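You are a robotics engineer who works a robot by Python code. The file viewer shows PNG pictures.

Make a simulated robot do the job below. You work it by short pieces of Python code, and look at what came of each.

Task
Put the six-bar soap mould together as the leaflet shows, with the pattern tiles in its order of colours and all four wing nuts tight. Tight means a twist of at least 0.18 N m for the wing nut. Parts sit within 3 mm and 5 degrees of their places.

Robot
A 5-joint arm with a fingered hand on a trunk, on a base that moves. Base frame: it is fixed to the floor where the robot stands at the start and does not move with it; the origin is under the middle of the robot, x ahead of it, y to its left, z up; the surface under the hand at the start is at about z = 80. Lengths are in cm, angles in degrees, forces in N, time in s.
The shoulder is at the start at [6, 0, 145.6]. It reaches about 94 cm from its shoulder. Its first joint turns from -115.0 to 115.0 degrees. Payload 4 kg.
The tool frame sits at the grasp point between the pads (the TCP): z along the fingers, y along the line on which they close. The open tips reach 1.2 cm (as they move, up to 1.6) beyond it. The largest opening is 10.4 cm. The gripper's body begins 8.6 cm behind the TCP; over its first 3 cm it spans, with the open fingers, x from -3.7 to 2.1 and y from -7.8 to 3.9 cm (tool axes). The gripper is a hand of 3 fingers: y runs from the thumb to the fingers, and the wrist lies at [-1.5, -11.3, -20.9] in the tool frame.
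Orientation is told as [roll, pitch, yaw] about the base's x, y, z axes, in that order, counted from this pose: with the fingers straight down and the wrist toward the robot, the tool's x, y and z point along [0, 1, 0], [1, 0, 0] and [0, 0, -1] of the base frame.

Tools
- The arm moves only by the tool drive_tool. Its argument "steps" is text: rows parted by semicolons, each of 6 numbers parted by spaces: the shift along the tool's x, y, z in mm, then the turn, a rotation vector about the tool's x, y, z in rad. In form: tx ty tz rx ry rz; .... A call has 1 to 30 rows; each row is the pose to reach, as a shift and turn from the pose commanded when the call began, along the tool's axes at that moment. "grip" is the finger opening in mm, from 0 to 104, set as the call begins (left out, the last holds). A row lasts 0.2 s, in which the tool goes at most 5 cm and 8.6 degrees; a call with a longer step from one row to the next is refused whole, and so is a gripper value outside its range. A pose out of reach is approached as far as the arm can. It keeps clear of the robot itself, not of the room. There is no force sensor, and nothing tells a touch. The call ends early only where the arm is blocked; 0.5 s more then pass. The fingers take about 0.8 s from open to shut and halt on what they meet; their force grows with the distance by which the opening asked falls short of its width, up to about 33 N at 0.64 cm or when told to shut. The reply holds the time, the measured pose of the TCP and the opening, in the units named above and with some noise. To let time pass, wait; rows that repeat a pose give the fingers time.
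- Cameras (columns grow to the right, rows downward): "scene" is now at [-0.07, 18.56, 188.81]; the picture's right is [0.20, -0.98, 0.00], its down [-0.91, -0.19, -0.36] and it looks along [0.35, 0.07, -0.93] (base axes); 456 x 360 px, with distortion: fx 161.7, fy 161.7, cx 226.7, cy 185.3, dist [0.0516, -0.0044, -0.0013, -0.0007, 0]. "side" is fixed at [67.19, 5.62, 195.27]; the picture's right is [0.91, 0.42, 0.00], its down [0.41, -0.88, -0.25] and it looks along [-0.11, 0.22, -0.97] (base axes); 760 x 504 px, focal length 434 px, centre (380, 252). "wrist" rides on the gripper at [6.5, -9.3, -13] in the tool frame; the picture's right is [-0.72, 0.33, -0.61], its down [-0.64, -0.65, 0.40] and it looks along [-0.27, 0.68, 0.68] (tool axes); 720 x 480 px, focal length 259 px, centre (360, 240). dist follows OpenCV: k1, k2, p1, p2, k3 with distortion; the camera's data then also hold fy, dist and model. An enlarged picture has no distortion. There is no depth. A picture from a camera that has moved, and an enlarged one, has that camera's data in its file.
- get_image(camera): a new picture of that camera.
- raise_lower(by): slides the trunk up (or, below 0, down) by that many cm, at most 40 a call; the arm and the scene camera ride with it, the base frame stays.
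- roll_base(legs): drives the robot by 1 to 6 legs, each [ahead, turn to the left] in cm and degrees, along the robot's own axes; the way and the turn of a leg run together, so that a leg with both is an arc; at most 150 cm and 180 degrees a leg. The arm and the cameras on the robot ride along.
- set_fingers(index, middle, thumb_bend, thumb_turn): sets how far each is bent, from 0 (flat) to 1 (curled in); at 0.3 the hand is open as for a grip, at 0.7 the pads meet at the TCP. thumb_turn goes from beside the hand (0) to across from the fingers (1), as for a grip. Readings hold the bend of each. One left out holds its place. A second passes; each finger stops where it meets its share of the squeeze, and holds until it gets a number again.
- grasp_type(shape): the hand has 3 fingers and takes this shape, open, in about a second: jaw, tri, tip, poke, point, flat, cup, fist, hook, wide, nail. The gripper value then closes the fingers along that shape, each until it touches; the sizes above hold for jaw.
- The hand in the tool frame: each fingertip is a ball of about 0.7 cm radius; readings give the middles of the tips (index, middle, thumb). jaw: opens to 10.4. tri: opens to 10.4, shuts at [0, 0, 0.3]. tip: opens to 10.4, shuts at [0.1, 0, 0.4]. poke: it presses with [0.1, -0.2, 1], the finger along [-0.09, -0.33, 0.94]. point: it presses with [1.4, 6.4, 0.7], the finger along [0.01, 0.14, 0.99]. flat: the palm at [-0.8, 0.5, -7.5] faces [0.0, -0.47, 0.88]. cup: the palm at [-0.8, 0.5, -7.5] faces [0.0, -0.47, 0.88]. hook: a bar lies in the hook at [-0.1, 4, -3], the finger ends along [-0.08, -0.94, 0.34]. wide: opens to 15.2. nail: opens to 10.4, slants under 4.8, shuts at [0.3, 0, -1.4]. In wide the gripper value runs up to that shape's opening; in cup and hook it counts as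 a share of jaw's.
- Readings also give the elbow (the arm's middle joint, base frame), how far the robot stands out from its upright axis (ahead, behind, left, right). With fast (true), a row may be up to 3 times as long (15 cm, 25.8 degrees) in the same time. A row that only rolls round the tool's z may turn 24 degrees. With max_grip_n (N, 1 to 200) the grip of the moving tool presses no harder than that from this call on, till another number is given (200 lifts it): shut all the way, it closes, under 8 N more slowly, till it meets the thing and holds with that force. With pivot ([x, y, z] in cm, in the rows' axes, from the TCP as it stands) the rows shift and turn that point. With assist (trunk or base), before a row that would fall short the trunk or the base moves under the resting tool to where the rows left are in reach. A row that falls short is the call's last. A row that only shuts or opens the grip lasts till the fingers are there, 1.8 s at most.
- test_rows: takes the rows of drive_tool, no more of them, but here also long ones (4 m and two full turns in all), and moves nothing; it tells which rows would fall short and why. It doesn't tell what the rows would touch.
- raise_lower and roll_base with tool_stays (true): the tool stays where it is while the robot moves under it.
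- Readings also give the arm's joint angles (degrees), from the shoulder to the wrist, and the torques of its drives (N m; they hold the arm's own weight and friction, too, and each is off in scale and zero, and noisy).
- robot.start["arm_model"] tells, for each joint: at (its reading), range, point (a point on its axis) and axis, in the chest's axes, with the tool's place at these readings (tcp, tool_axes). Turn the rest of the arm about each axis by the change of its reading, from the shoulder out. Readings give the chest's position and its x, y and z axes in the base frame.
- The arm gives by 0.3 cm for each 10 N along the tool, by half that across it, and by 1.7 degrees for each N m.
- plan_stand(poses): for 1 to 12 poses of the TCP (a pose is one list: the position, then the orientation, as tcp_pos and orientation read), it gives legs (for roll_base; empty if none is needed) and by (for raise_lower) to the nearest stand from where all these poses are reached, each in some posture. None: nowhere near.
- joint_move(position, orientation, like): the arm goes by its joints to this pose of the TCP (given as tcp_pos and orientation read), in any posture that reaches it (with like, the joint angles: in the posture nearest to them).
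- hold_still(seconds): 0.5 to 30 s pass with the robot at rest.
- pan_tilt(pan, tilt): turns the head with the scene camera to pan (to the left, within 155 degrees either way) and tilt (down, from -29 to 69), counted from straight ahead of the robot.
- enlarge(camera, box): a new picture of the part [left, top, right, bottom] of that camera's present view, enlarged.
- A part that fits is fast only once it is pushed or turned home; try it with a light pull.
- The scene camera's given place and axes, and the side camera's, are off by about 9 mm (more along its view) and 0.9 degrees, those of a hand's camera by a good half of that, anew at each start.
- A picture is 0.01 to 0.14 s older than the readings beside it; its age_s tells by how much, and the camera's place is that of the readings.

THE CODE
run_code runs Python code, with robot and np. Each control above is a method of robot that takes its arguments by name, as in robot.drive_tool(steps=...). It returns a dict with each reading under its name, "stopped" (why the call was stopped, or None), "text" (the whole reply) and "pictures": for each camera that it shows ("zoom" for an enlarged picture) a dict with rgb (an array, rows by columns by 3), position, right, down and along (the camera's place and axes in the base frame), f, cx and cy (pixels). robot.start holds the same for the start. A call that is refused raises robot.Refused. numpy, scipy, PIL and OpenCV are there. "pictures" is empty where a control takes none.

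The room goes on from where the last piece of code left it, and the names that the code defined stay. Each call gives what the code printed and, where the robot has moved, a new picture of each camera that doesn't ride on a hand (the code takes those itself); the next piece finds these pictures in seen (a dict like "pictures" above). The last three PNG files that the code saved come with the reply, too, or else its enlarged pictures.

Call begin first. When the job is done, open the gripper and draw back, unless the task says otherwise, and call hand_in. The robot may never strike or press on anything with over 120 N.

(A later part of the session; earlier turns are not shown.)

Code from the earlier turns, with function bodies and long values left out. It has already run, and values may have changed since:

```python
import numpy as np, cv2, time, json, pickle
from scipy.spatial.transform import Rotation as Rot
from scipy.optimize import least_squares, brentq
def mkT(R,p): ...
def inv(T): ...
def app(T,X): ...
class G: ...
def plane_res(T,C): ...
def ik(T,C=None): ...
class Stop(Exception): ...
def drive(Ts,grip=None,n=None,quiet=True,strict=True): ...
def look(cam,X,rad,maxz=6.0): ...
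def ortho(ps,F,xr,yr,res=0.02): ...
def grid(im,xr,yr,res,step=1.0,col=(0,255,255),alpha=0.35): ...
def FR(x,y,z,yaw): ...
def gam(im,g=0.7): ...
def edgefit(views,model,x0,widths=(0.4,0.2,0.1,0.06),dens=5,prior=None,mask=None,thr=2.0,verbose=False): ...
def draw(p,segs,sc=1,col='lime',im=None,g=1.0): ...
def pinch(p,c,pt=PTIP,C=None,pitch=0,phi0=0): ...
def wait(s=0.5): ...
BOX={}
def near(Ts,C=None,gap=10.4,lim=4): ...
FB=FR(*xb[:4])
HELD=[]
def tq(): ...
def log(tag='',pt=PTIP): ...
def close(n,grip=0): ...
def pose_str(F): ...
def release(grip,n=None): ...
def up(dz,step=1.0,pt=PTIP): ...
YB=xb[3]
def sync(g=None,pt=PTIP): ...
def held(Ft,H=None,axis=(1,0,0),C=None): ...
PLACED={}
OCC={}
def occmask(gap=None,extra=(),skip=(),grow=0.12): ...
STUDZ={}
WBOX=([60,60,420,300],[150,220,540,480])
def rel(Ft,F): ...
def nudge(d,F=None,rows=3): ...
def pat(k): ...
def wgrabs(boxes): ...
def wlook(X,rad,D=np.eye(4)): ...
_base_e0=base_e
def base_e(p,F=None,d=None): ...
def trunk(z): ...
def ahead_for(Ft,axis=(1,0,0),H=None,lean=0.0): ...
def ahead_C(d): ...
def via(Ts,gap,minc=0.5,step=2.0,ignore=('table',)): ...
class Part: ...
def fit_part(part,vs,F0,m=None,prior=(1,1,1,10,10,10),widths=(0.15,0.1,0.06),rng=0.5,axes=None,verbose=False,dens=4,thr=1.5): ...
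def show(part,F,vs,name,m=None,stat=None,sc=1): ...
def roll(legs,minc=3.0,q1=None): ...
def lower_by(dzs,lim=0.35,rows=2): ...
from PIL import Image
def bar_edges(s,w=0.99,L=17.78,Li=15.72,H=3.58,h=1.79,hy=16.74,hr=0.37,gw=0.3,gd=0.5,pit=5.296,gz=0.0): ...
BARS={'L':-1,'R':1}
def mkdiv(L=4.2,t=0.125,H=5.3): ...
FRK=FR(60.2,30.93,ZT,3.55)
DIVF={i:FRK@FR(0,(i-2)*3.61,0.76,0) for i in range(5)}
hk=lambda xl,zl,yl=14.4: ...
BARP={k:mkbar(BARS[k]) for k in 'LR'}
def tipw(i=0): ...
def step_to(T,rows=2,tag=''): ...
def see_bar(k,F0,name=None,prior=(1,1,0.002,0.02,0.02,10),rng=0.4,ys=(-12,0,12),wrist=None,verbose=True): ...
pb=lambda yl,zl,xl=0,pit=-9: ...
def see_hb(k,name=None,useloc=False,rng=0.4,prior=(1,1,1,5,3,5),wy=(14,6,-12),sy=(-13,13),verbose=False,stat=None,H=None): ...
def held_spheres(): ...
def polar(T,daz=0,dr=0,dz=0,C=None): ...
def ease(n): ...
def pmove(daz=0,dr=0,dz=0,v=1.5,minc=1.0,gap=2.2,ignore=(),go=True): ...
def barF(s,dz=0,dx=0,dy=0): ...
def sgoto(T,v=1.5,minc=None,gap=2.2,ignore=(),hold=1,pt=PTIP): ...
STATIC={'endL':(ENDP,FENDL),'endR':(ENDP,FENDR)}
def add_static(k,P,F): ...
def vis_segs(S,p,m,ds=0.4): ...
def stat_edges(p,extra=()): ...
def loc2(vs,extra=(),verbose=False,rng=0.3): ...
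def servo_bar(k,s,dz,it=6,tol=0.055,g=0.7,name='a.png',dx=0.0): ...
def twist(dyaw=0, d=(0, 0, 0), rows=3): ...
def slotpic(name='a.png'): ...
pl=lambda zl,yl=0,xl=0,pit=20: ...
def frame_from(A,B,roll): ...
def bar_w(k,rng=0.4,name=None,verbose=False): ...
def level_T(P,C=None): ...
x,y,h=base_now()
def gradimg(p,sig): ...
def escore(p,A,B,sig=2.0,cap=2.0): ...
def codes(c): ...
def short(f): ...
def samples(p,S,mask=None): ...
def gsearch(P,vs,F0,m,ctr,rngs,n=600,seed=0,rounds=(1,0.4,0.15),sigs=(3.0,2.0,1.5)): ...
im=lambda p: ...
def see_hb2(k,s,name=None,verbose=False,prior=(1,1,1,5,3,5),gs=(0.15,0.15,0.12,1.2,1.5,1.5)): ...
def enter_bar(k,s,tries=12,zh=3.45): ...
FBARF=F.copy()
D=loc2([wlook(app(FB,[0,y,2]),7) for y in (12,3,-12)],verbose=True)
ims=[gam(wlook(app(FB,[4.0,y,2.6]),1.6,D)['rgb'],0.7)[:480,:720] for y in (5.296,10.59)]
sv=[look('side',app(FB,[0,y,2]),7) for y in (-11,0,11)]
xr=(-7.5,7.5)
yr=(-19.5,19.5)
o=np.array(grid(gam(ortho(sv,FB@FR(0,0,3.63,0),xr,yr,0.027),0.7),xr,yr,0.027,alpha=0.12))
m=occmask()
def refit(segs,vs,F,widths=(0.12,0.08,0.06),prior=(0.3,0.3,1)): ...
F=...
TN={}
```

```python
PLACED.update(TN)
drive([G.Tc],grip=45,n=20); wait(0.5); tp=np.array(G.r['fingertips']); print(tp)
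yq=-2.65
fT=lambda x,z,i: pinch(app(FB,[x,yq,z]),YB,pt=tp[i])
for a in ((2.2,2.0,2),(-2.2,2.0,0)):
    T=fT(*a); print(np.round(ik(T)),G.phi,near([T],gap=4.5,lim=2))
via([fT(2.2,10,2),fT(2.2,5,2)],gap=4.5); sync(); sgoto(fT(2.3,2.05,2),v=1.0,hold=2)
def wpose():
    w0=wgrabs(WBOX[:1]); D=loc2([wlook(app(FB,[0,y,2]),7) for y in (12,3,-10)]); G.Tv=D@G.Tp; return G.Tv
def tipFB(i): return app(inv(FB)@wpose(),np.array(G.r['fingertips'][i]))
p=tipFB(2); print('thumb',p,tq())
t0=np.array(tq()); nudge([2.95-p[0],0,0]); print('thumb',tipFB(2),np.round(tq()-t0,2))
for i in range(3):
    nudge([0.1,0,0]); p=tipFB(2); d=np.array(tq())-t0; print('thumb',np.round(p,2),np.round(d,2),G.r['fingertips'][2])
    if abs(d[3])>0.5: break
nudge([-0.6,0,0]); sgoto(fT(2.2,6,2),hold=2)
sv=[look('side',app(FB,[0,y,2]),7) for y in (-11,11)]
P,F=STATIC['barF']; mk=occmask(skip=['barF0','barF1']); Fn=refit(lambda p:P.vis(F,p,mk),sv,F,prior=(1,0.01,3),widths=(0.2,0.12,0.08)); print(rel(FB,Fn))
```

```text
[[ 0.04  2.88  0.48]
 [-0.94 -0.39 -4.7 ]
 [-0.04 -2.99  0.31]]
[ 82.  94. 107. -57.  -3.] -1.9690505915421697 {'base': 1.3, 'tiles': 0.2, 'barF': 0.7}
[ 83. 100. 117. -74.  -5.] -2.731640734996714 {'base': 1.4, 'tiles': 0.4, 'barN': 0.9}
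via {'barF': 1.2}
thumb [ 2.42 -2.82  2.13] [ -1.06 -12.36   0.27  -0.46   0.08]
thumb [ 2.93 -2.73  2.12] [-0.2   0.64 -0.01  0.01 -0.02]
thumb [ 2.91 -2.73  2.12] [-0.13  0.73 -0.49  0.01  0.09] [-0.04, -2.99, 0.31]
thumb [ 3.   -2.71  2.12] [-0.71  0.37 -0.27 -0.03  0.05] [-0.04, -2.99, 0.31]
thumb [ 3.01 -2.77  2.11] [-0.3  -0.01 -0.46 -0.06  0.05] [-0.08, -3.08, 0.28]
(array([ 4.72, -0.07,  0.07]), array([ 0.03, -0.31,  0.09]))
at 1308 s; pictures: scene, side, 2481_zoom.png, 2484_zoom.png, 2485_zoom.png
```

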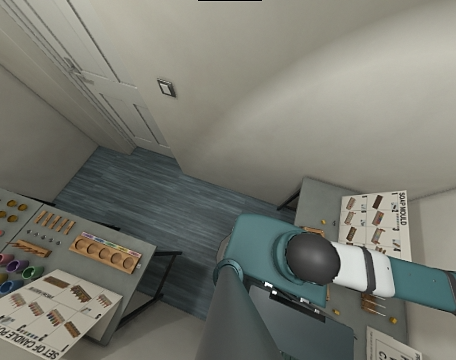

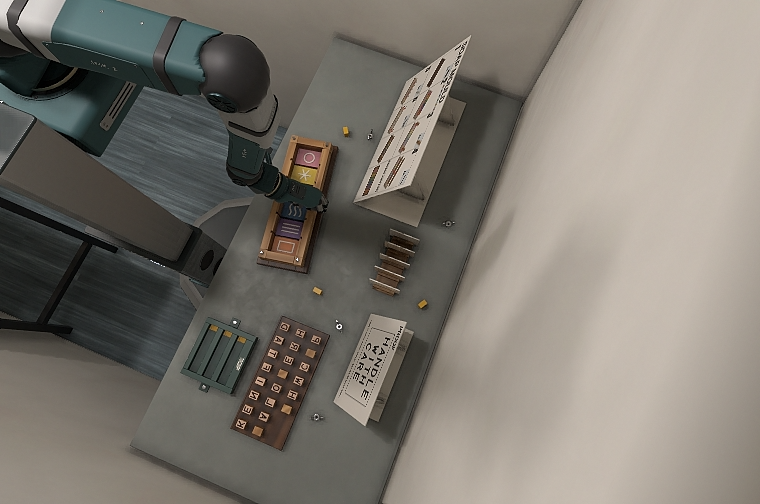

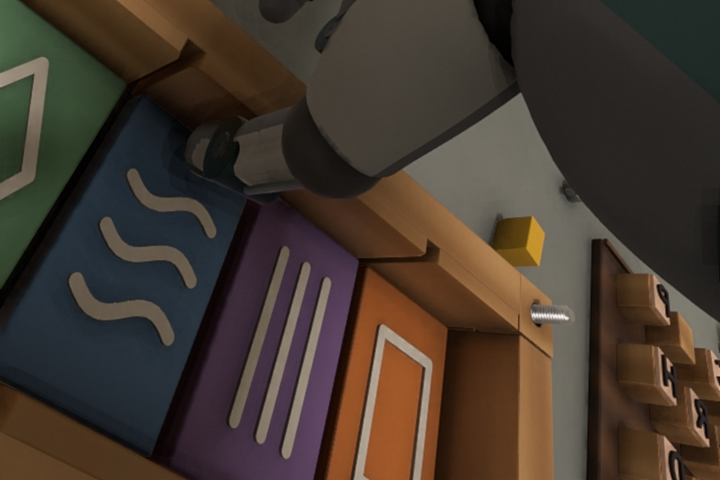

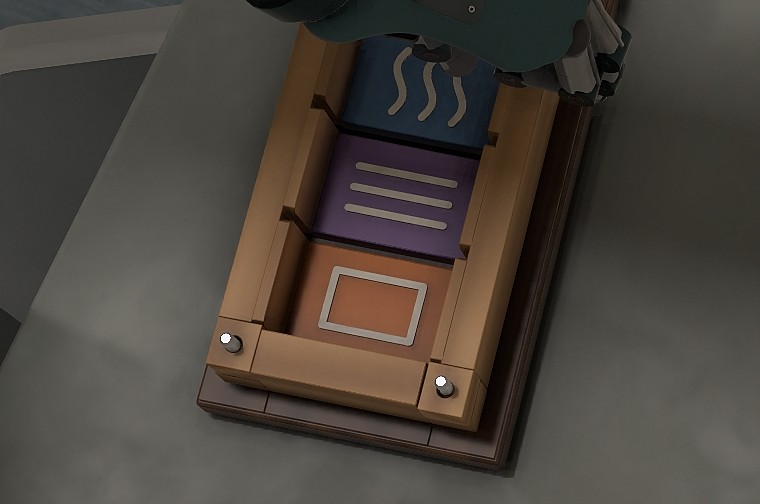

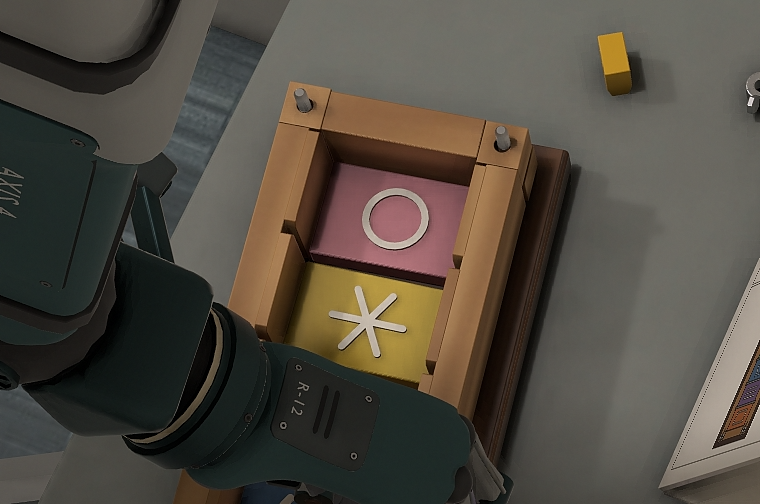

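```python
def spread(i,s,goal):
    sgoto(fT(s*2.2,6,i)); sync(); sgoto(fT(s*2.3,2.05,i),v=1.0,hold=2); p=tipFB(i); t0=np.array(tq())
    nudge([s*2.95-p[0],0,0])
    for j in range(7):
        nudge([s*0.09,0,0]); p=tipFB(i); d=np.array(tq())-t0; print(' tip',np.round(p,2),np.round(d,2),G.r['fingertips'][i])
        if abs(d[3])>0.55 or s*p[0]>goal: break
    nudge([-s*0.8,0,0]); sgoto(fT(s*2.2,6,i),hold=1)
spread(2,1,3.17); spread(0,-1,3.17)
pmove(dz=5,minc=0); pmove(daz=-22,dr=14,dz=3,v=2.5)
sv=[look('side',app(FB,[0,y,2]),7) for y in (-11,0,11)]
def bar2(s):
    E=bar_edges(s,gw=0.335); E=[e for e in E if not (abs(e[0][2]-e[1][2])>3)]   # chamfered groove mouths; drop the long groove edges
    for g in (-2,-1,0,1,2):
        for e in (-1,1): E.append(np.array([[s*0.99,g*5.296+e*0.245,3.3],[s*0.99,g*5.296+e*0.245,0.0]]))
    return Part(E,[([-0.99,-17.78,1.79],[0.99,17.78,3.58]),([-0.99,-15.72,0],[0.99,15.72,1.79])])
BARP={k:bar2(BARS[k]) for k in 'LR'}
for k,kk in (('barN','R'),('barF','L')):
    F=STATIC[k][1]; P=BARP[kk]; mk=occmask(skip=[k+'0',k+'1']); Fn=refit(lambda p:P.vis(F,p,mk),sv,F,prior=(1,1,3),widths=(0.2,0.12,0.08,0.06)); print(k,rel(FB,Fn)); add_static(k,P,Fn)
print('base',rel(FB,refit(lambda p:vis_segs(_base_e0(p),p,occmask()),sv,FB,prior=(1,1,3))))
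o=np.array(grid(gam(ortho(sv,FB@FR(0,0,3.63,0),xr,yr,0.027),0.7),xr,yr,0.027,alpha=0.12)); Image.fromarray(o.astype(np.uint8)).save('a.png')
```

```text
tip [ 3.04 -2.68  2.2 ] [-0.23  0.45 -0.55  0.08 -0.16] [-0.03, -2.92, 0.33]
 tip [ 3.13 -2.78  2.07] [-0.16 -0.09 -0.24 -0.05 -0.06] [-0.03, -2.92, 0.33]
 tip [ 3.17 -2.7   2.05] [-0.18  0.17 -0.63 -0.08 -0.05] [0.02, -3.08, 0.33]
 tip [ 3.2  -2.79  2.12] [-0.15  0.02 -0.54 -0.1  -0.02] [-0.07, -3.06, 0.24]
 tip [-3.01 -2.64  2.06] [ 0.45  0.71  0.09  0.08 -0.08] [0.04, 2.88, 0.48]
 tip [-2.96 -2.63  2.22] [-0.03  0.67 -0.34  0.24 -0.11] [0.06, 3.05, 0.32]
 tip [-3.16 -2.63  2.28] [ 0.15  1.4   0.05  0.3  -0.07] [0.06, 3.05, 0.32]
 tip [-3.13 -2.76  2.23] [ 0.39  1.66  0.67  0.3  -0.04] [-0.06, 3.07, 0.33]
 tip [-3.23 -2.66  2.15] [ 0.22  2.04  0.94  0.54 -0.18] [0.03, 3.01, 0.43]
pmove {'barN': 2.1}
pmove {}
barN (array([-4.77,  0.07,  0.05]), array([ 0.03, -0.68, -0.01]))
barF (array([ 4.83, -0.07,  0.07]), array([ 0.03, -0.31, -0.03]))
base (array([-0.03,  0.02,  0.  ]), array([ 0.  ,  0.  , -0.03]))
at 1333 s; pictures: scene, side, a.png
```

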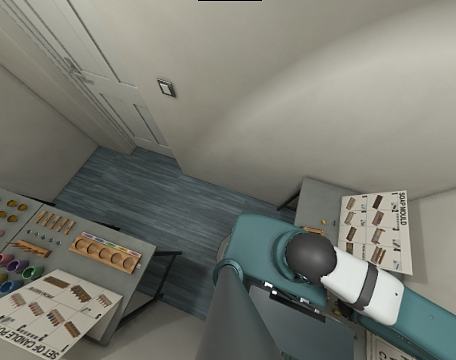

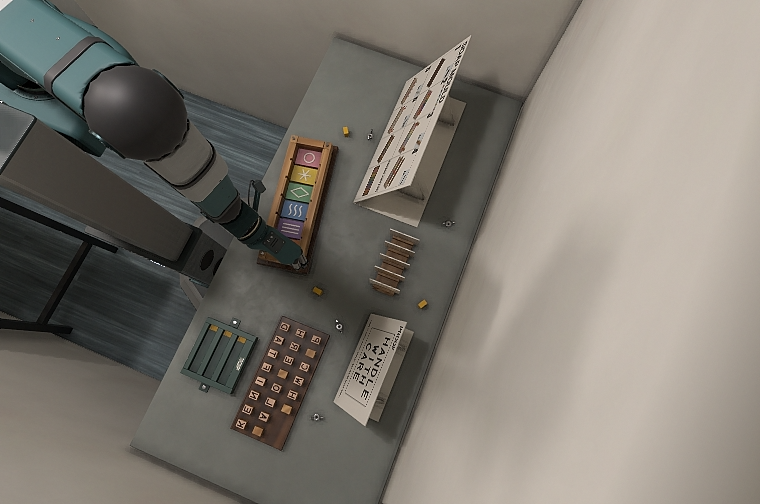

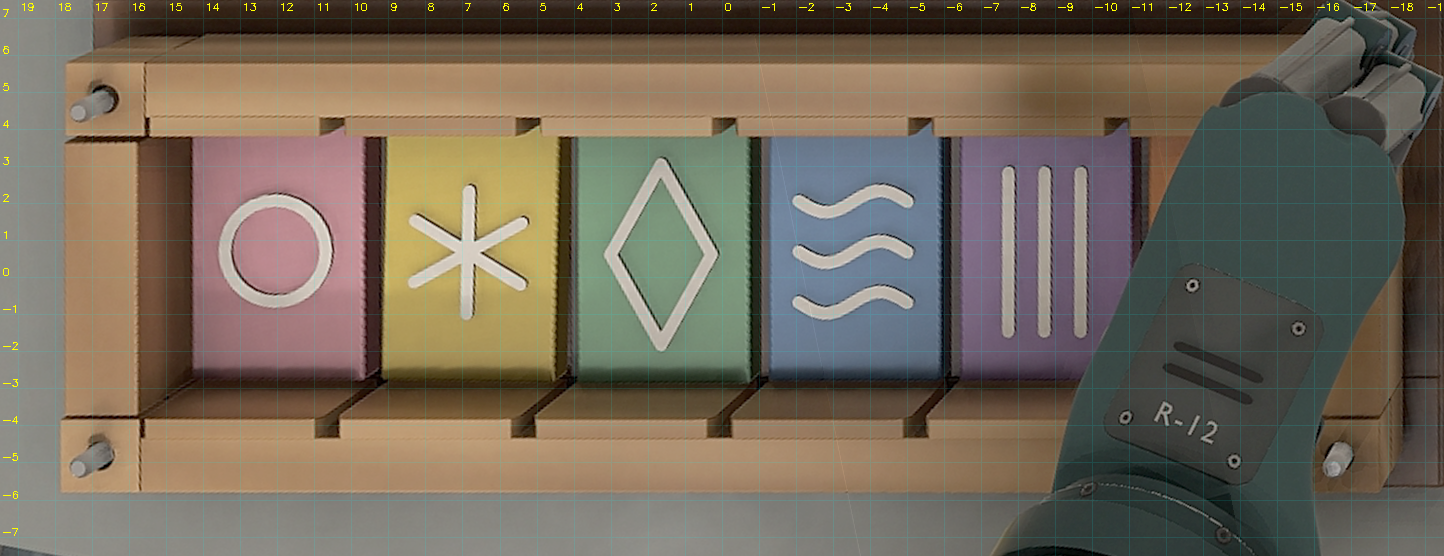

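```python
DL,DT_,DH=4.165,0.13,4.8
DIVP=mkdiv(DL,DT_,DH); HP=4.05
def slotF(j,dz=0): return FB@FR(0.03,(j-2)*5.296-(0.03 if j<4 else 0.0),dz,-0.6)
def div_plan(i,j,z=None):
    def f(d):
        C=ahead_C(d); T=pinch(app(DIVF[i],[0,0,HP]),3.55,C=C); H=inv(T)@DIVF[i]; return plane_res(slotF(j,2)@inv(H),C)
    ds=np.arange(-30,31,2.); v=[]
    for d in ds:
        try: v.append(f(d))
        except Stop: v.append(np.nan)
    v=np.array(v); ii=np.where(v[:-1]*v[1:]<0)[0]; return float(min((brentq(f,ds[k],ds[k+1]) for k in ii),key=abs))
for i in range(5):
    d=div_plan(i,i); C=ahead_C(d); C[2,3]=140; b=BOX.pop('div%d'%i)
    T=pinch(app(DIVF[i],[0,0,HP]),3.55,C=C); H=inv(T)@DIVF[i]; ph=G.phi; T2=held(slotF(i,0.4),H=H,C=C); T3=pinch(app(DIVF[i],[0,0,HP+6]),3.55,C=C)
    print(i,round(d,1),round(ph,1),np.round(ik(T,C)),near([T,T3],C=C,gap=9.6,lim=3),np.round(ik(T2,C)),near([T2],C=C,gap=8.3,lim=2)); BOX['div%d'%i]=b
```

```text
0 -13.9 4.7 [ 83.  87.  72. -17.   8.] {'div1': 2.7} [ 74.  82. 124. -62.   8.] {'barN': 0.1, 'barF': 0.1}
1 -5.8 1.7 [ 87.  87.  73. -17.   3.] {'div2': 2.7, 'div0': 2.6} [ 78.  82. 126. -65.   3.] {'barN': 0.1, 'barF': 0.1}
2 1.8 -0.9 [ 91.  87.  74. -17.  -2.] {'div3': 2.7, 'div1': 2.7} [ 81.  83. 127. -68.  -2.] {'barN': 0.1, 'barF': 0.1}
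3 9.1 -3.4 [ 94.  87.  74. -17.  -6.] {'leaf': 2.3, 'div4': 2.6, 'div2': 2.8} [ 84.  84. 129. -70.  -6.] {'barN': 0.1, 'barF': 0.0}
4 16.2 -5.6 [ 97.  87.  73. -17.  -9.] {'leaf': 0.7, 'div3': 2.9} [ 87.  85. 130. -72.  -9.] {'barN': 0.1, 'barF': 0.0}
at 1333 s; pictures: none, as the robot has not moved
```

```python
for i in range(5): add_static('div%d_'%i,DIVP,DIVF[i])
DIVS={k:STATIC.pop(k) for k in list(STATIC) if k.startswith('div')}
def drop_occ(k):
    for j in [j for j in OCC if j.startswith(k)]: OCC.pop(j)
OCC['rackrails']=(FRK,np.array([-2.95,-8.3,0]),np.array([2.95,8.3,1.95]))
def tips_in(F,T=None): return np.round(app(inv(F)@(G.Tp if T is None else T),np.array(G.r['fingertips']))[[0,2]],2)
def see_div_w(F0=None,name=None,prior=(1,1,1,3,0.5,5),rng=0.35,verbose=False):
    v0=wgrabs(WBOX[:1]); F0=G.Tp@G.H if F0 is None else F0; w=wlook(app(F0,[0,0,2.6]),5.2); m=occmask()
    F=fit_part(DIVP,[w],F0,m,prior=prior,rng=rng,widths=(0.12,0.08,0.05),axes=(F0[:3,0],F0[:3,1]),verbose=verbose,dens=6); G.ws=[w]
    if name: show(DIVP,F,[w,look('side',app(F,[0,0,2.6]),6)],name,m)
    return F
def div_hover(i,j):
    d=div_plan(i,j); roll([[d,0]]); trunk(140)
    if abs(div_plan(i,j))>1.2: roll([[div_plan(i,j),0]])
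    BOX.pop('div%d'%i,None); drop_occ('div%d_'%i)
    fd=lambda z: pinch(app(DIVF[i],[0,0,z]),3.55)
    drive([G.Tc],grip=96,n=20); via([fd(11),fd(7)],gap=9.6,step=2.5); sync()
    F=see_div_w(DIVF[i],'a.png',verbose=True); print(rel(DIVF[i],F),tips_in(F).tolist()); return F
pmove(dz=5); F=div_hover(0,0)
```

```text
pmove {}
legs [[-13.9, 0.0]] margins {'right': 9.9, 'left': 34.2, 'table': 3.5, 't2': 25.2, 'leg': 10.1} q1 105 arm {}
base [ 0.27  5.99 93.3 ]
via {}
n 157 med 0.0025 inl 1.0
(array([-0.11,  0.08,  0.19]), array([ 0.43,  0.62, -0.33])) [[5.37, 0.48, 6.85], [-5.7, 0.38, 6.73]]
at 1344 s; pictures: scene, side, a.png
```

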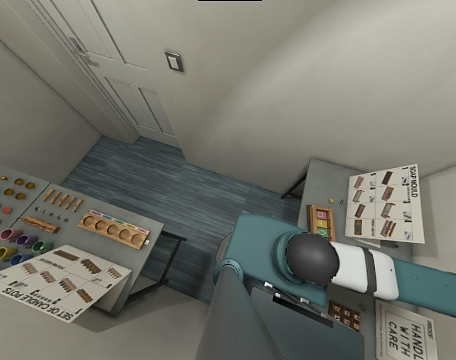

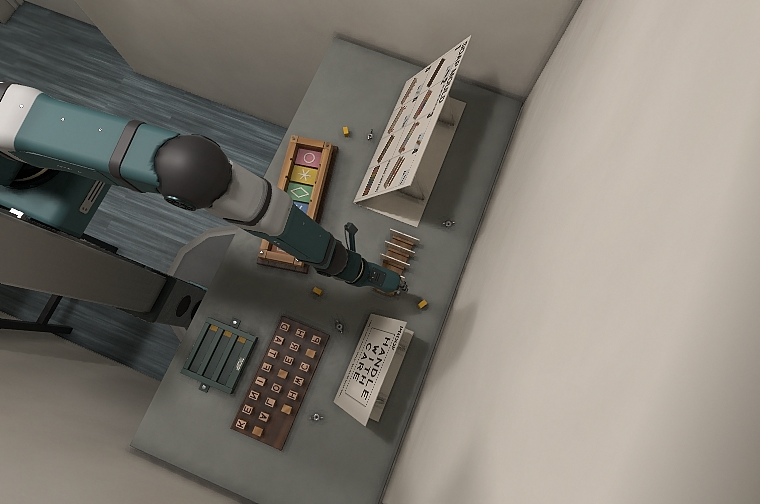

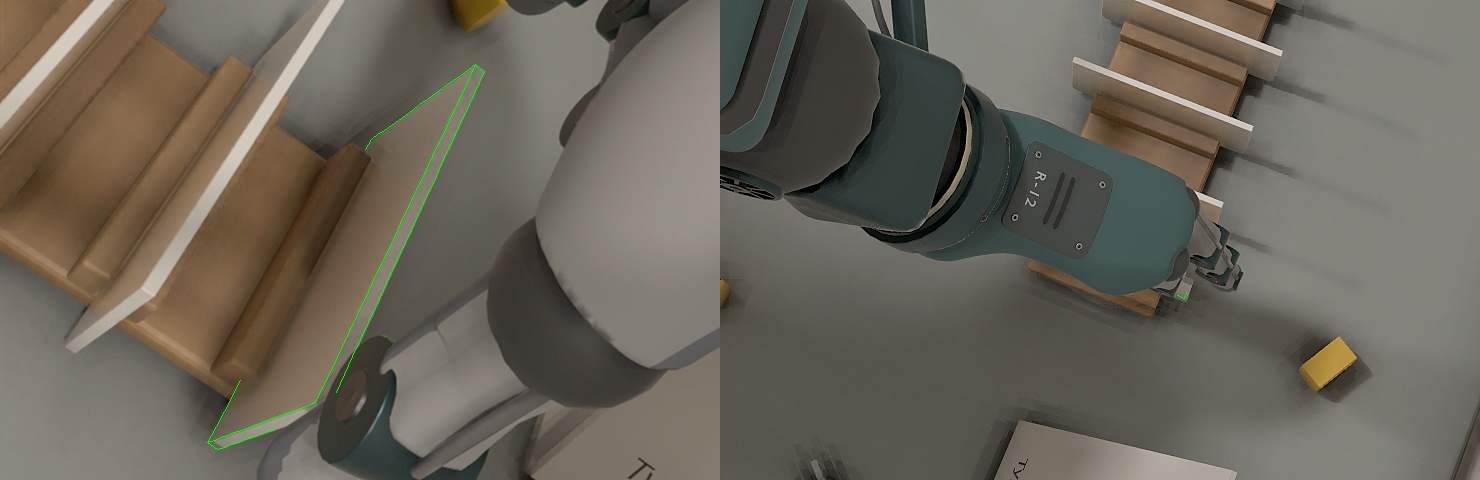

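```python
for k in (1,2):
    drop_occ('div%d_'%k); Fk=see_div_w(DIVF[k],verbose=True); print(k,rel(DIVF[k],Fk)); add_static('div%d_'%k,DIVP,DIVF[k]); STATIC.pop('div%d_'%k)
def div_center(F,z,it=4,tol=0.05,name=None):
    for n_ in range(it):
        t=tips_in(F); c=(t[0]+t[1])/2; dyaw=np.degrees((t[0,1]-t[1,1])/(t[0,0]-t[1,0]))
        print('  tips',t.tolist(),'yaw',round(dyaw,2))
        if abs(c[1])<tol and abs(c[0])<0.12 and abs(c[2]-z)<0.1 and abs(dyaw)<0.6: return F,True
        if n_==it-1: break
        d=F[:3,:3]@(np.array([0,0,z])-c); g=np.where(np.abs(d)>0.3,0.95,0.7); d=d*g
        twist(-dyaw*0.6 if abs(dyaw)>0.4 else 0,FB[:3,:3].T@d); F=see_div_w(F,name)
    return F,False
F=see_div_w(DIVF[0]); F,ok=div_center(F,5.9,it=3,tol=0.1); F,ok=div_center(F,HP,it=5,name='a.png'); print(ok)
```

```text
n 181 med 0.004 inl 0.98
1 (array([-0.07,  0.02,  0.14]), array([ 0.16,  0.34, -0.06]))
n 184 med 0.0048 inl 0.98
2 (array([-0.11, -0.04,  0.19]), array([-0.15,  0.44,  0.03]))
  tips [[5.37, 0.48, 6.85], [-5.7, 0.38, 6.73]] yaw 0.52
  tips [[5.47, 0.06, 6.03], [-5.6, 0.02, 5.9]] yaw 0.21
  tips [[5.47, 0.06, 6.03], [-5.6, 0.02, 5.9]] yaw 0.21
  tips [[5.55, -0.11, 4.16], [-5.52, -0.13, 4.03]] yaw 0.1
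  tips [[5.57, -0.1, 4.15], [-5.5, -0.14, 4.0]] yaw 0.21
  tips [[6.02, -0.19, 3.74], [-5.05, -0.17, 3.69]] yaw -0.1
  tips [[5.57, -0.07, 3.98], [-5.5, -0.03, 4.03]] yaw -0.21
False
at 1348 s; pictures: scene, side, a.png
```

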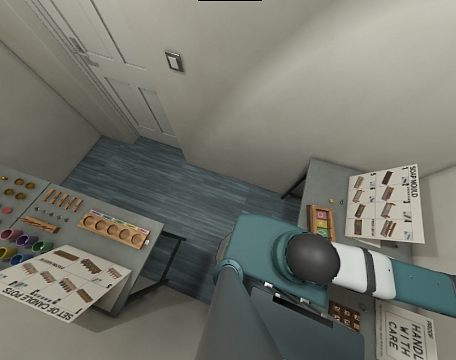

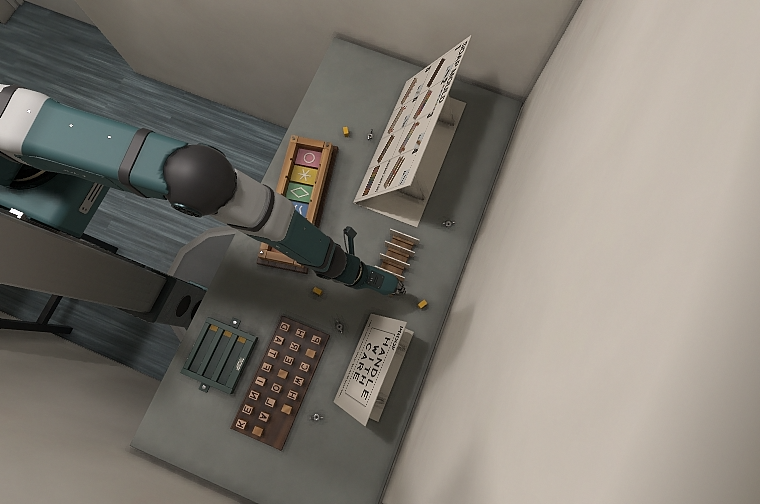

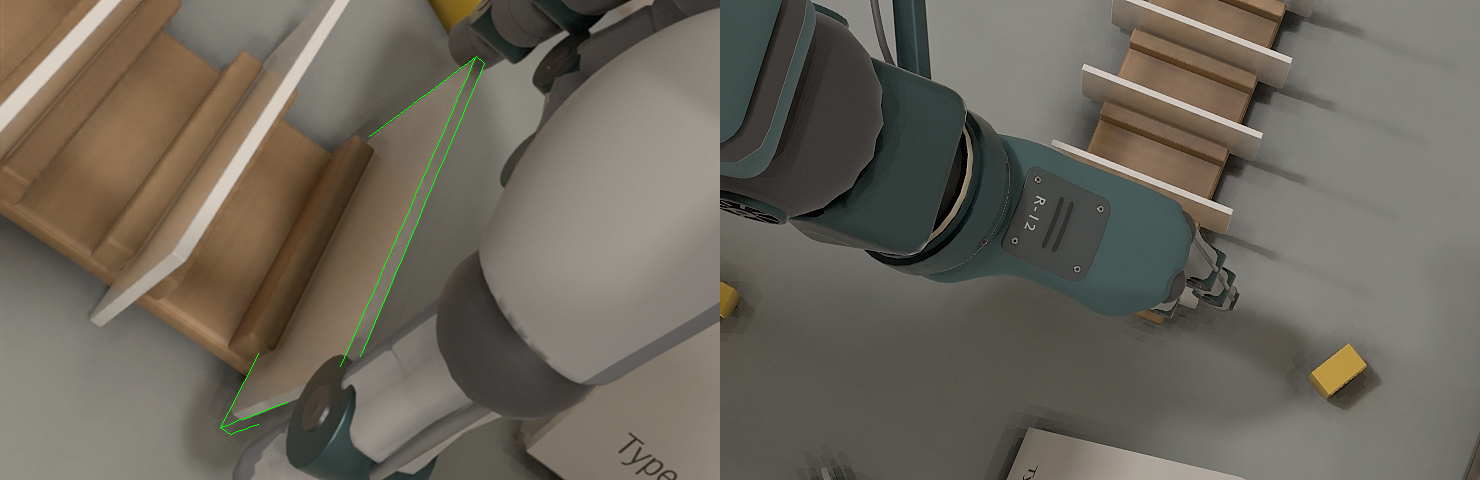

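```python
def rack_part(i):
    E=list(DIVP.E); B=[tuple(b) for b in DIVP.B]
    for k in range(i+1,min(i+2,5)):
        R=inv(DIVF[i])@DIVF[k]; E+=[np.array([app(R,a),app(R,b)]) for a,b in DIVP.E]; B+=[(np.array(lo)+R[:3,3],np.array(hi)+R[:3,3]) for lo,hi in DIVP.B]
    return Part(E,B)
def see_rack(i,name=None,verbose=False):
    P=rack_part(i); v0=wgrabs(WBOX[:1]); F0=DIVF[i]; w=wlook(app(F0,[0,1.2,2.6]),6.0)
    m=occmask(skip=[j for j in OCC if j.startswith('div')])
    F=gsearch(P,[w],F0,m,(0,0,3),(0.3,0.3,0.3,0.3,0.3,0.4),n=500)
    F=fit_part(P,[w],F,m,prior=(1,1,1,0.3,0.3,0.5),rng=0.05,widths=(0.08,0.05),verbose=verbose,dens=6)
    if name: show(P,F,[w],name,m)
    return F
def div_center(i,z,it=4,tol=0.05,name=None):
    for n_ in range(it):
        F=see_rack(i,name); t=tips_in(F); c=(t[0]+t[1])/2; dyaw=np.degrees((t[0,1]-t[1,1])/(t[0,0]-t[1,0]))
        print('  tips',t.tolist(),'yaw',round(dyaw,2),'sc %.2f'%G.score,rel(DIVF[i],F)[0])
        if abs(c[1])<tol and abs(c[0])<0.12 and abs(c[2]-z)<0.1 and abs(dyaw)<0.7: return F,True
        if n_==it-1: break
        d=F[:3,:3]@(np.array([0,0,z])-c); g=np.where(np.abs(d)>0.3,0.95,0.7); d=d*g
        twist(-dyaw*0.6 if abs(dyaw)>0.4 else 0,FB[:3,:3].T@d)
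    return F,False
F,ok=div_center(0,HP,it=5,name='a.png'); print(ok)
```

```text
tips [[5.06, 0.15, 4.53], [-6.01, 0.17, 4.5]] yaw -0.1 sc 1.90 [-0.09 -0.02 -0.02]
  tips [[5.48, -0.01, 4.05], [-5.59, 0.02, 4.01]] yaw -0.16 sc 1.95 [-0.07 -0.02  0.05]
True
at 1348 s; pictures: scene, side, a.png
```

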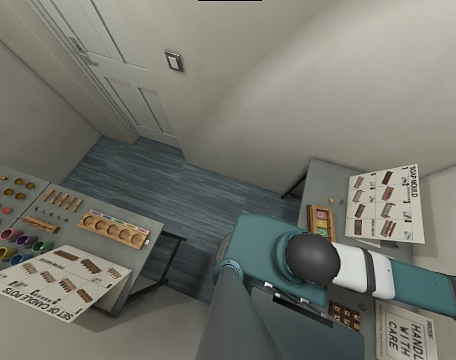

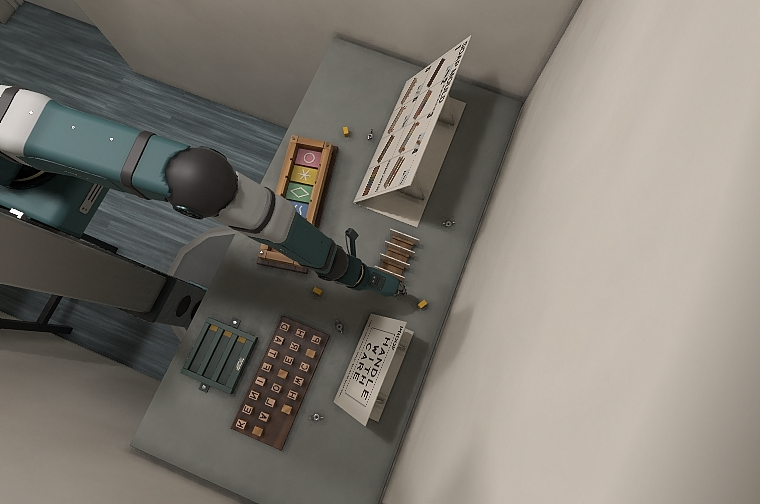

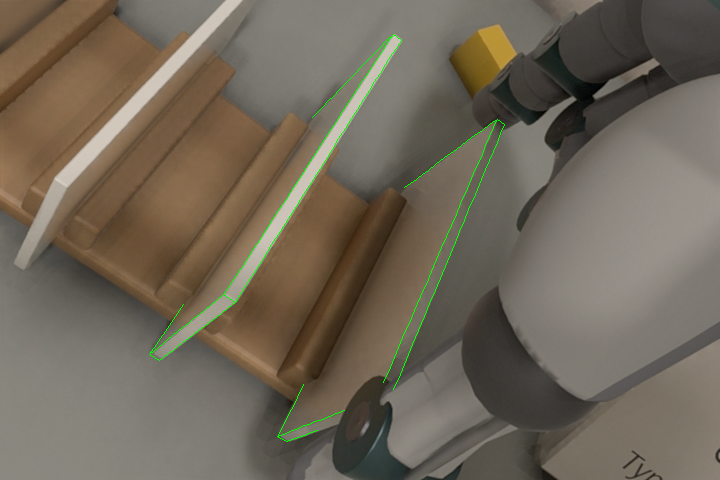

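```python
def see_hd(name=None,useloc=False,verbose=False,gs=(0.12,0.15,0.15,3,1,1.5),j=None):
    v0=wgrabs(WBOX[:1]); F0=G.Tp@G.H; D=np.eye(4); S=[]
    if useloc:
        ys=(j-2)*5.296; vs=[wlook(app(FB,[0,ys+1.5,2.5]),6.5),wlook(app(FB,[0,min(ys+9,13),2.5]),7)]
        D=loc2(vs,DIVP.occ(F0),verbose); S=G.S[id(vs[0])]; F0=D@F0
    G.Tv=D@G.Tp; w=wlook(app(F0,[0,0,2.2]),5.4,D); m=occmask()
    F=gsearch(DIVP,[w],F0,m,(0,0,HP),gs,n=500)
    # the pinch holds the plate midway between the tips
    F=fit_part(DIVP,[w],F,m,prior=(0.3,1,1,3,1,3),rng=0.04,widths=(0.08,0.05),verbose=verbose,dens=6); G.H=inv(G.Tv)@F; G.ws=[w]
    if name:
        s=look('side',app(F,[0,0,2.6]),6)
        ims=[np.array(draw(p,stat_edges(p,DIVP.occ(F)) if useloc else [],col='cyan',im=draw(p,DIVP.vis(F,p,m))))[:480,:720] for p in (w,s)]
        Image.fromarray(np.hstack(ims)).save(name)
    print('  tips',tips_in(F,G.Tv).tolist(),'sc %.2f'%G.score,'H',pose_str(G.H), rel(slotF(j),F) if j is not None else '')
    return F
G.H=inv(G.Tp)@F
close(3); log('closed')
if 7.6<G.r['finger_gap']<8.8:
    pmove(dz=2.0,v=0.6,minc=-1,gap=8.3); F=see_hd('a.png',verbose=True)
```

```text
closed pt [60.59 23.63 84.85] err [ 0.02 -0.09 -0.08] [-0.25 -0.03 -0.06] gap 7.97 tq [ -1.72 -16.1   -3.6   -0.46   0.1 ] tips [ 0.04  4.55  0.4  -0.97 -0.26 -5.34  0.05 -4.82  0.35]
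pmove {'rack': 2.8, 'div1': 2.6}
n 163 med 0.0026 inl 0.99
  tips [[4.68, 0.08, 3.96], [-4.69, 0.07, 3.92]] sc 1.93 H pos [-0.26 -0.17  4.3 ] rpy [176.6  -0.6  90.1]
at 1352 s; pictures: scene, side, a.png
```

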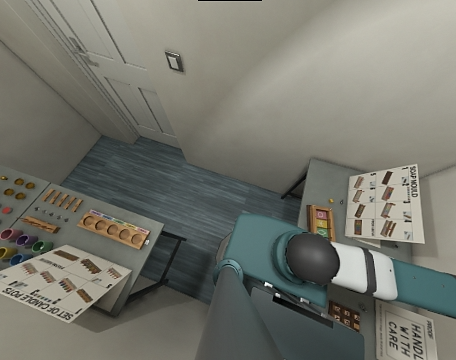

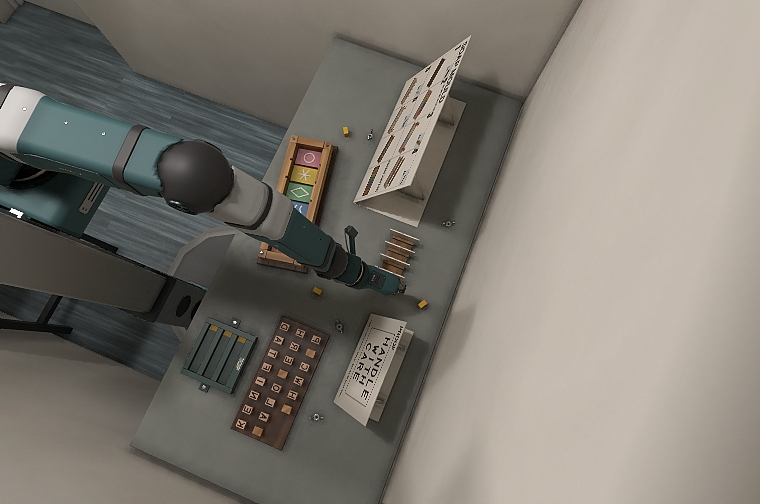

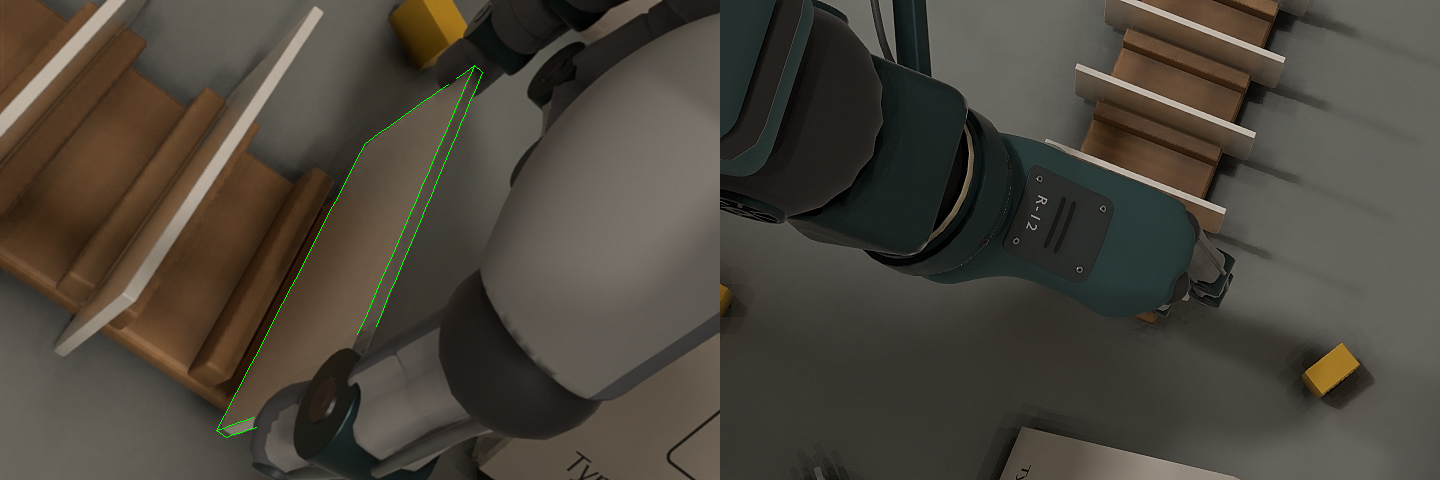

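```python
def div_carry(j):
    HELD[:]=[(app(G.H,[x,0,z]),0.5) for x in (-3.7,0,3.7) for z in (0.5,2.5)]
    pmove(dz=6.5,v=1.5,minc=-1,gap=8.3)
    sgoto(held(slotF(j,7.2)),v=2.5,minc=0.8,gap=8.3); print('lean',G.lean); sync(); sgoto(held(slotF(j,4.6)),v=1.0,hold=2)
    return see_hd('a.png',useloc=True,verbose=True,j=j)
F=div_carry(0); print(ahead_for(slotF(0,3)))
```

```text
pmove {'rack': 1.2, 'div1': 2.8, 'table': 3.2}
sgoto {}
lean 0.9421841867995163
n 900 med 0.0111 inl 0.95
n 165 med 0.0039 inl 0.98
  tips [[5.18, -0.16, 3.58], [-4.22, -0.13, 3.67]] sc 2.00 H pos [-0.06 -0.52  3.96] rpy [176.4   0.2  89.8] (array([-0.25,  0.19,  5.04]), array([ 0.49, -0.73,  0.09]))
0.6271529977085346
at 1360 s; pictures: scene, side, a.png
```

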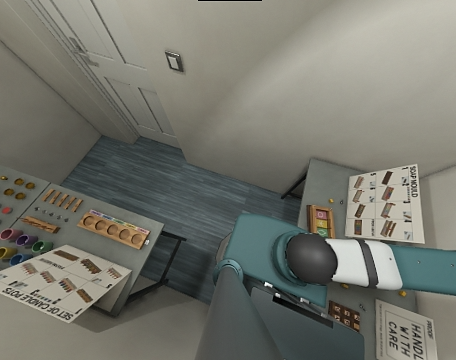

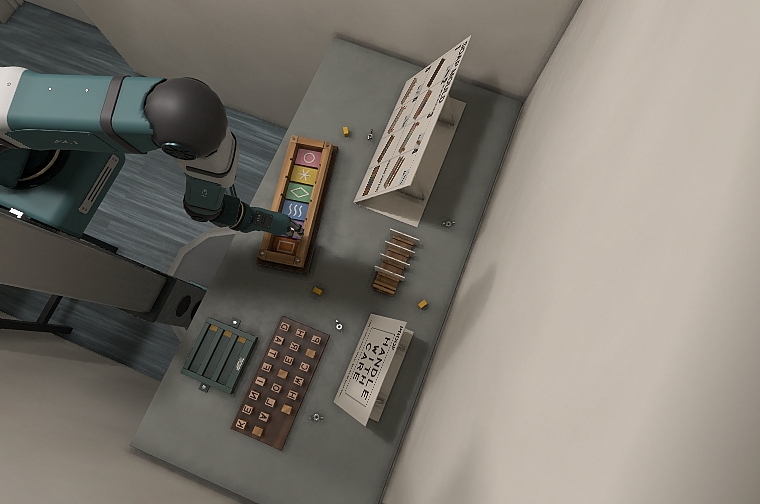

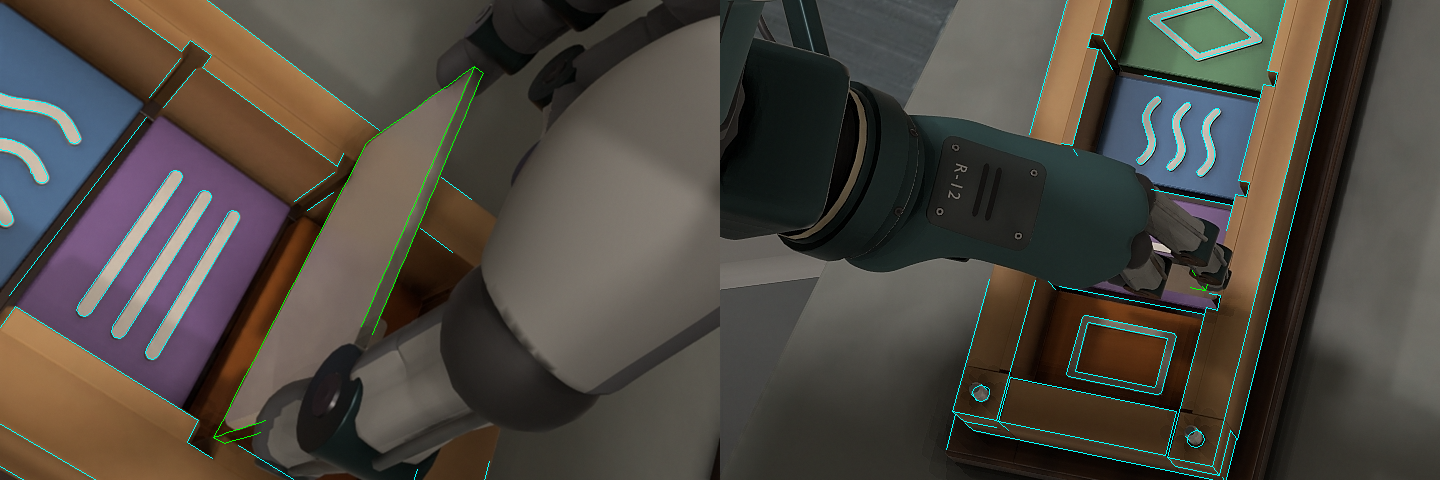

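```python
H0=mkT(Rot.from_euler('xyz',[176.6,-0.6,90.1],degrees=True).as_matrix(),[-0.26,-0.17,4.3]); G.H=H0.copy(); G.H0=H0
def see_hd(name=None,useloc=False,verbose=False,gs=(0.04,0.1,0.06,2.5,0.5,1.0),j=None,prior=(0.004,0.2,0.01,3,0.1,2)):
    v0=wgrabs(WBOX[:1]); F0=G.Tp@G.H0; D=np.eye(4)
    if useloc:
        ys=(j-2)*5.296; vs=[wlook(app(FB,[0,ys+1.5,2.5]),6.5),wlook(app(FB,[0,min(ys+9,13),2.5]),7)]
        D=loc2(vs,DIVP.occ(F0),verbose); F0=D@F0
    G.Tv=D@G.Tp; w=wlook(app(F0,[0,0,2.2]),5.4,D); m=occmask()
    F=gsearch(DIVP,[w],F0,m,(0,0,HP),gs,n=400,sigs=(2.0,1.5,1.0))
    F=fit_part(DIVP,[w],F,m,prior=prior,rng=0.02,widths=(0.06,0.04),verbose=verbose,dens=6); G.H=inv(G.Tv)@F; G.ws=[w]
    if name:
        s=look('side',app(F,[0,0,2.6]),6)
        ims=[np.array(draw(p,stat_edges(p,DIVP.occ(F)) if useloc else [],col='cyan',im=draw(p,DIVP.vis(F,p,m))))[:480,:720] for p in (w,s)]
        Image.fromarray(np.hstack(ims)).save(name)
    print('  tips',tips_in(F,G.Tv).tolist(),'sc %.2f'%G.score,'H',pose_str(G.H), rel(slotF(j),F) if j is not None else '')
    return F
F=see_hd('a.png',True,True,j=0)
```

```text
n 889 med 0.0111 inl 0.96
n 167 med 0.005 inl 1.0
  tips [[4.75, 0.02, 4.01], [-4.65, 0.02, 4.03]] sc 1.98 H pos [-0.2  -0.11  4.34] rpy [177.   -0.2  90. ] (array([0.17, 0.07, 4.65]), array([ 1.06, -0.32, -0.07]))
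at 1360 s; pictures: a.png
```

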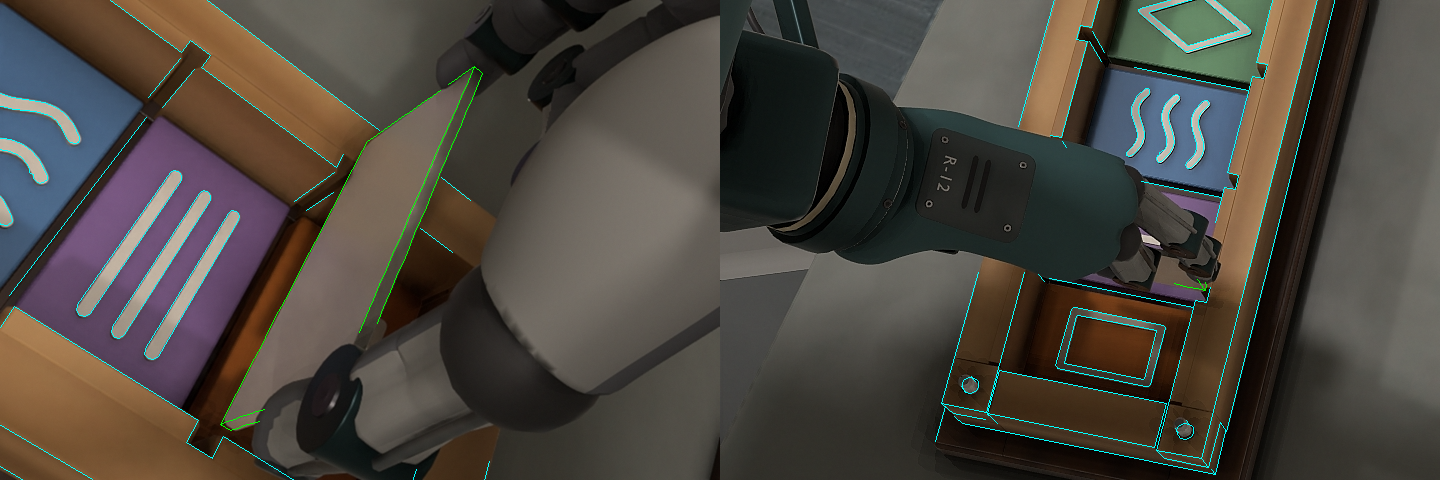

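```python
def div_align(j,z,it=5,tx=0.07,ty=0.06,F=None):
    for n_ in range(it):
        if F is None or n_>0: F=see_hd('a.png',True,j=j)
        p,a=rel(slotF(j),F)
        if abs(p[0])<tx and abs(p[1])<ty and abs(a[2])<0.8 and abs(p[2]-z)<0.13: return F,True
        if n_==it-1: break
        d=np.array([0,0,z])-p; d*=np.where(np.abs(d)>0.25,0.9,0.7); twist(-a[2]*0.6 if abs(a[2])>0.5 else 0,d)
    return F,False
F,ok=div_align(0,3.95,F=F); print(ok)
if ok:
    ok=lower_by([0.25,0.2,0.2,0.25],lim=0.3); F=see_hd('a.png',True,j=0)
```

```text
tips [[4.74, 0.02, 4.03], [-4.66, -0.03, 3.89]] sc 1.98 H pos [-0.18 -0.17  4.28] rpy [176.9  -1.1  90.3] (array([-0.05,  0.04,  4.02]), array([ 1.11,  0.57, -0.38]))
True
 dz 0.25 z 90.13 cmd 90.09 tq [ 0.1   0.29 -0.18  0.    0.04] gap 7.91
 dz 0.2 z 89.86 cmd 89.89 tq [ 0.23 -0.02 -0.33  0.04 -0.01] gap 7.91
 dz 0.2 z 89.72 cmd 89.69 tq [ 0.1   0.16 -0.53 -0.09  0.02] gap 7.91
 dz 0.25 z 89.27 cmd 89.44 tq [-0.28 -0.18 -0.21  0.02 -0.02] gap 7.91
  tips [[4.77, 0.03, 4.03], [-4.63, 0.0, 3.99]] sc 2.00 H pos [-0.1  -0.16  4.34] rpy [178.3  -0.5  90.2] (array([-0.05,  0.06,  3.11]), array([ 2.34,  0.02, -0.28]))
at 1363 s; pictures: scene, side, a.png
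```

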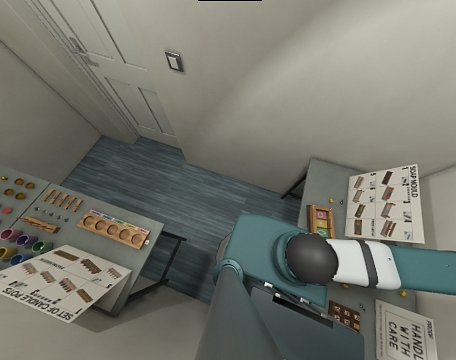

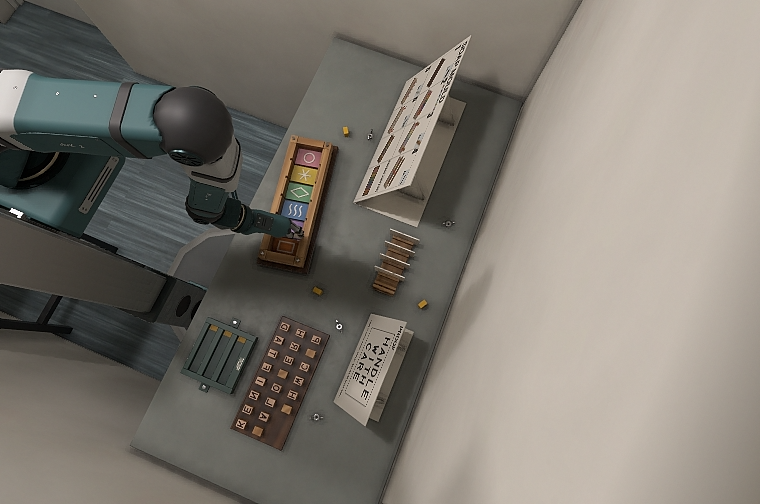

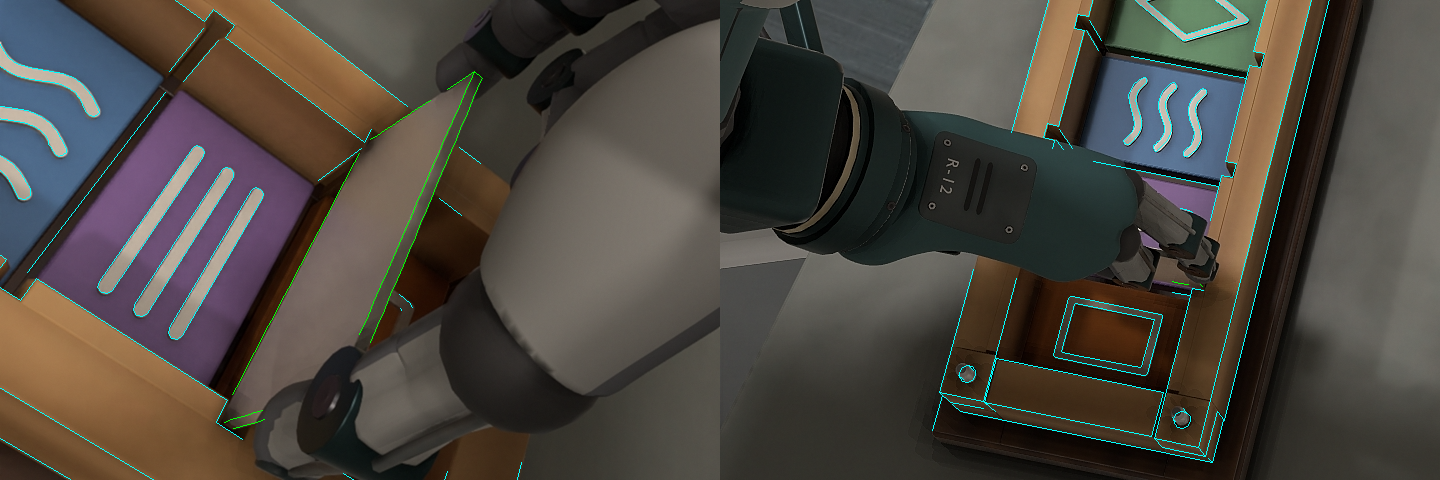

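```python
ok=lower_by([0.45,0.45,0.45,0.45],lim=0.3); F=see_hd('a.png',True,j=0); p,a=rel(slotF(0),F)
if ok and abs(p[1])<0.1:
    ok=lower_by([0.25,0.25,max(0.05,p[2]-0.5-0.55)],lim=0.3); F=see_hd('a.png',True,j=0)
```

```text
dz 0.45 z 88.96 cmd 88.99 tq [ 0.14  0.27 -0.07 -0.06 -0.03] gap 7.91
 dz 0.45 z 88.52 cmd 88.54 tq [ 0.17 -0.39  0.14 -0.13  0.1 ] gap 7.92
 dz 0.45 z 88.06 cmd 88.09 tq [ 0.33 -0.11  0.37 -0.12  0.04] gap 7.92
 dz 0.45 z 87.6 cmd 87.64 tq [ 0.41  0.21  0.14 -0.04  0.03] gap 7.92
  tips [[4.78, 0.03, 3.99], [-4.62, -0.03, 3.98]] sc 2.00 H pos [-0.01 -0.16  4.31] rpy [179.4  -0.4  90.3] (array([-0.01,  0.13,  1.25]), array([ 3.52, -0.17, -0.52]))
at 1365 s; pictures: scene, side, a.png
```

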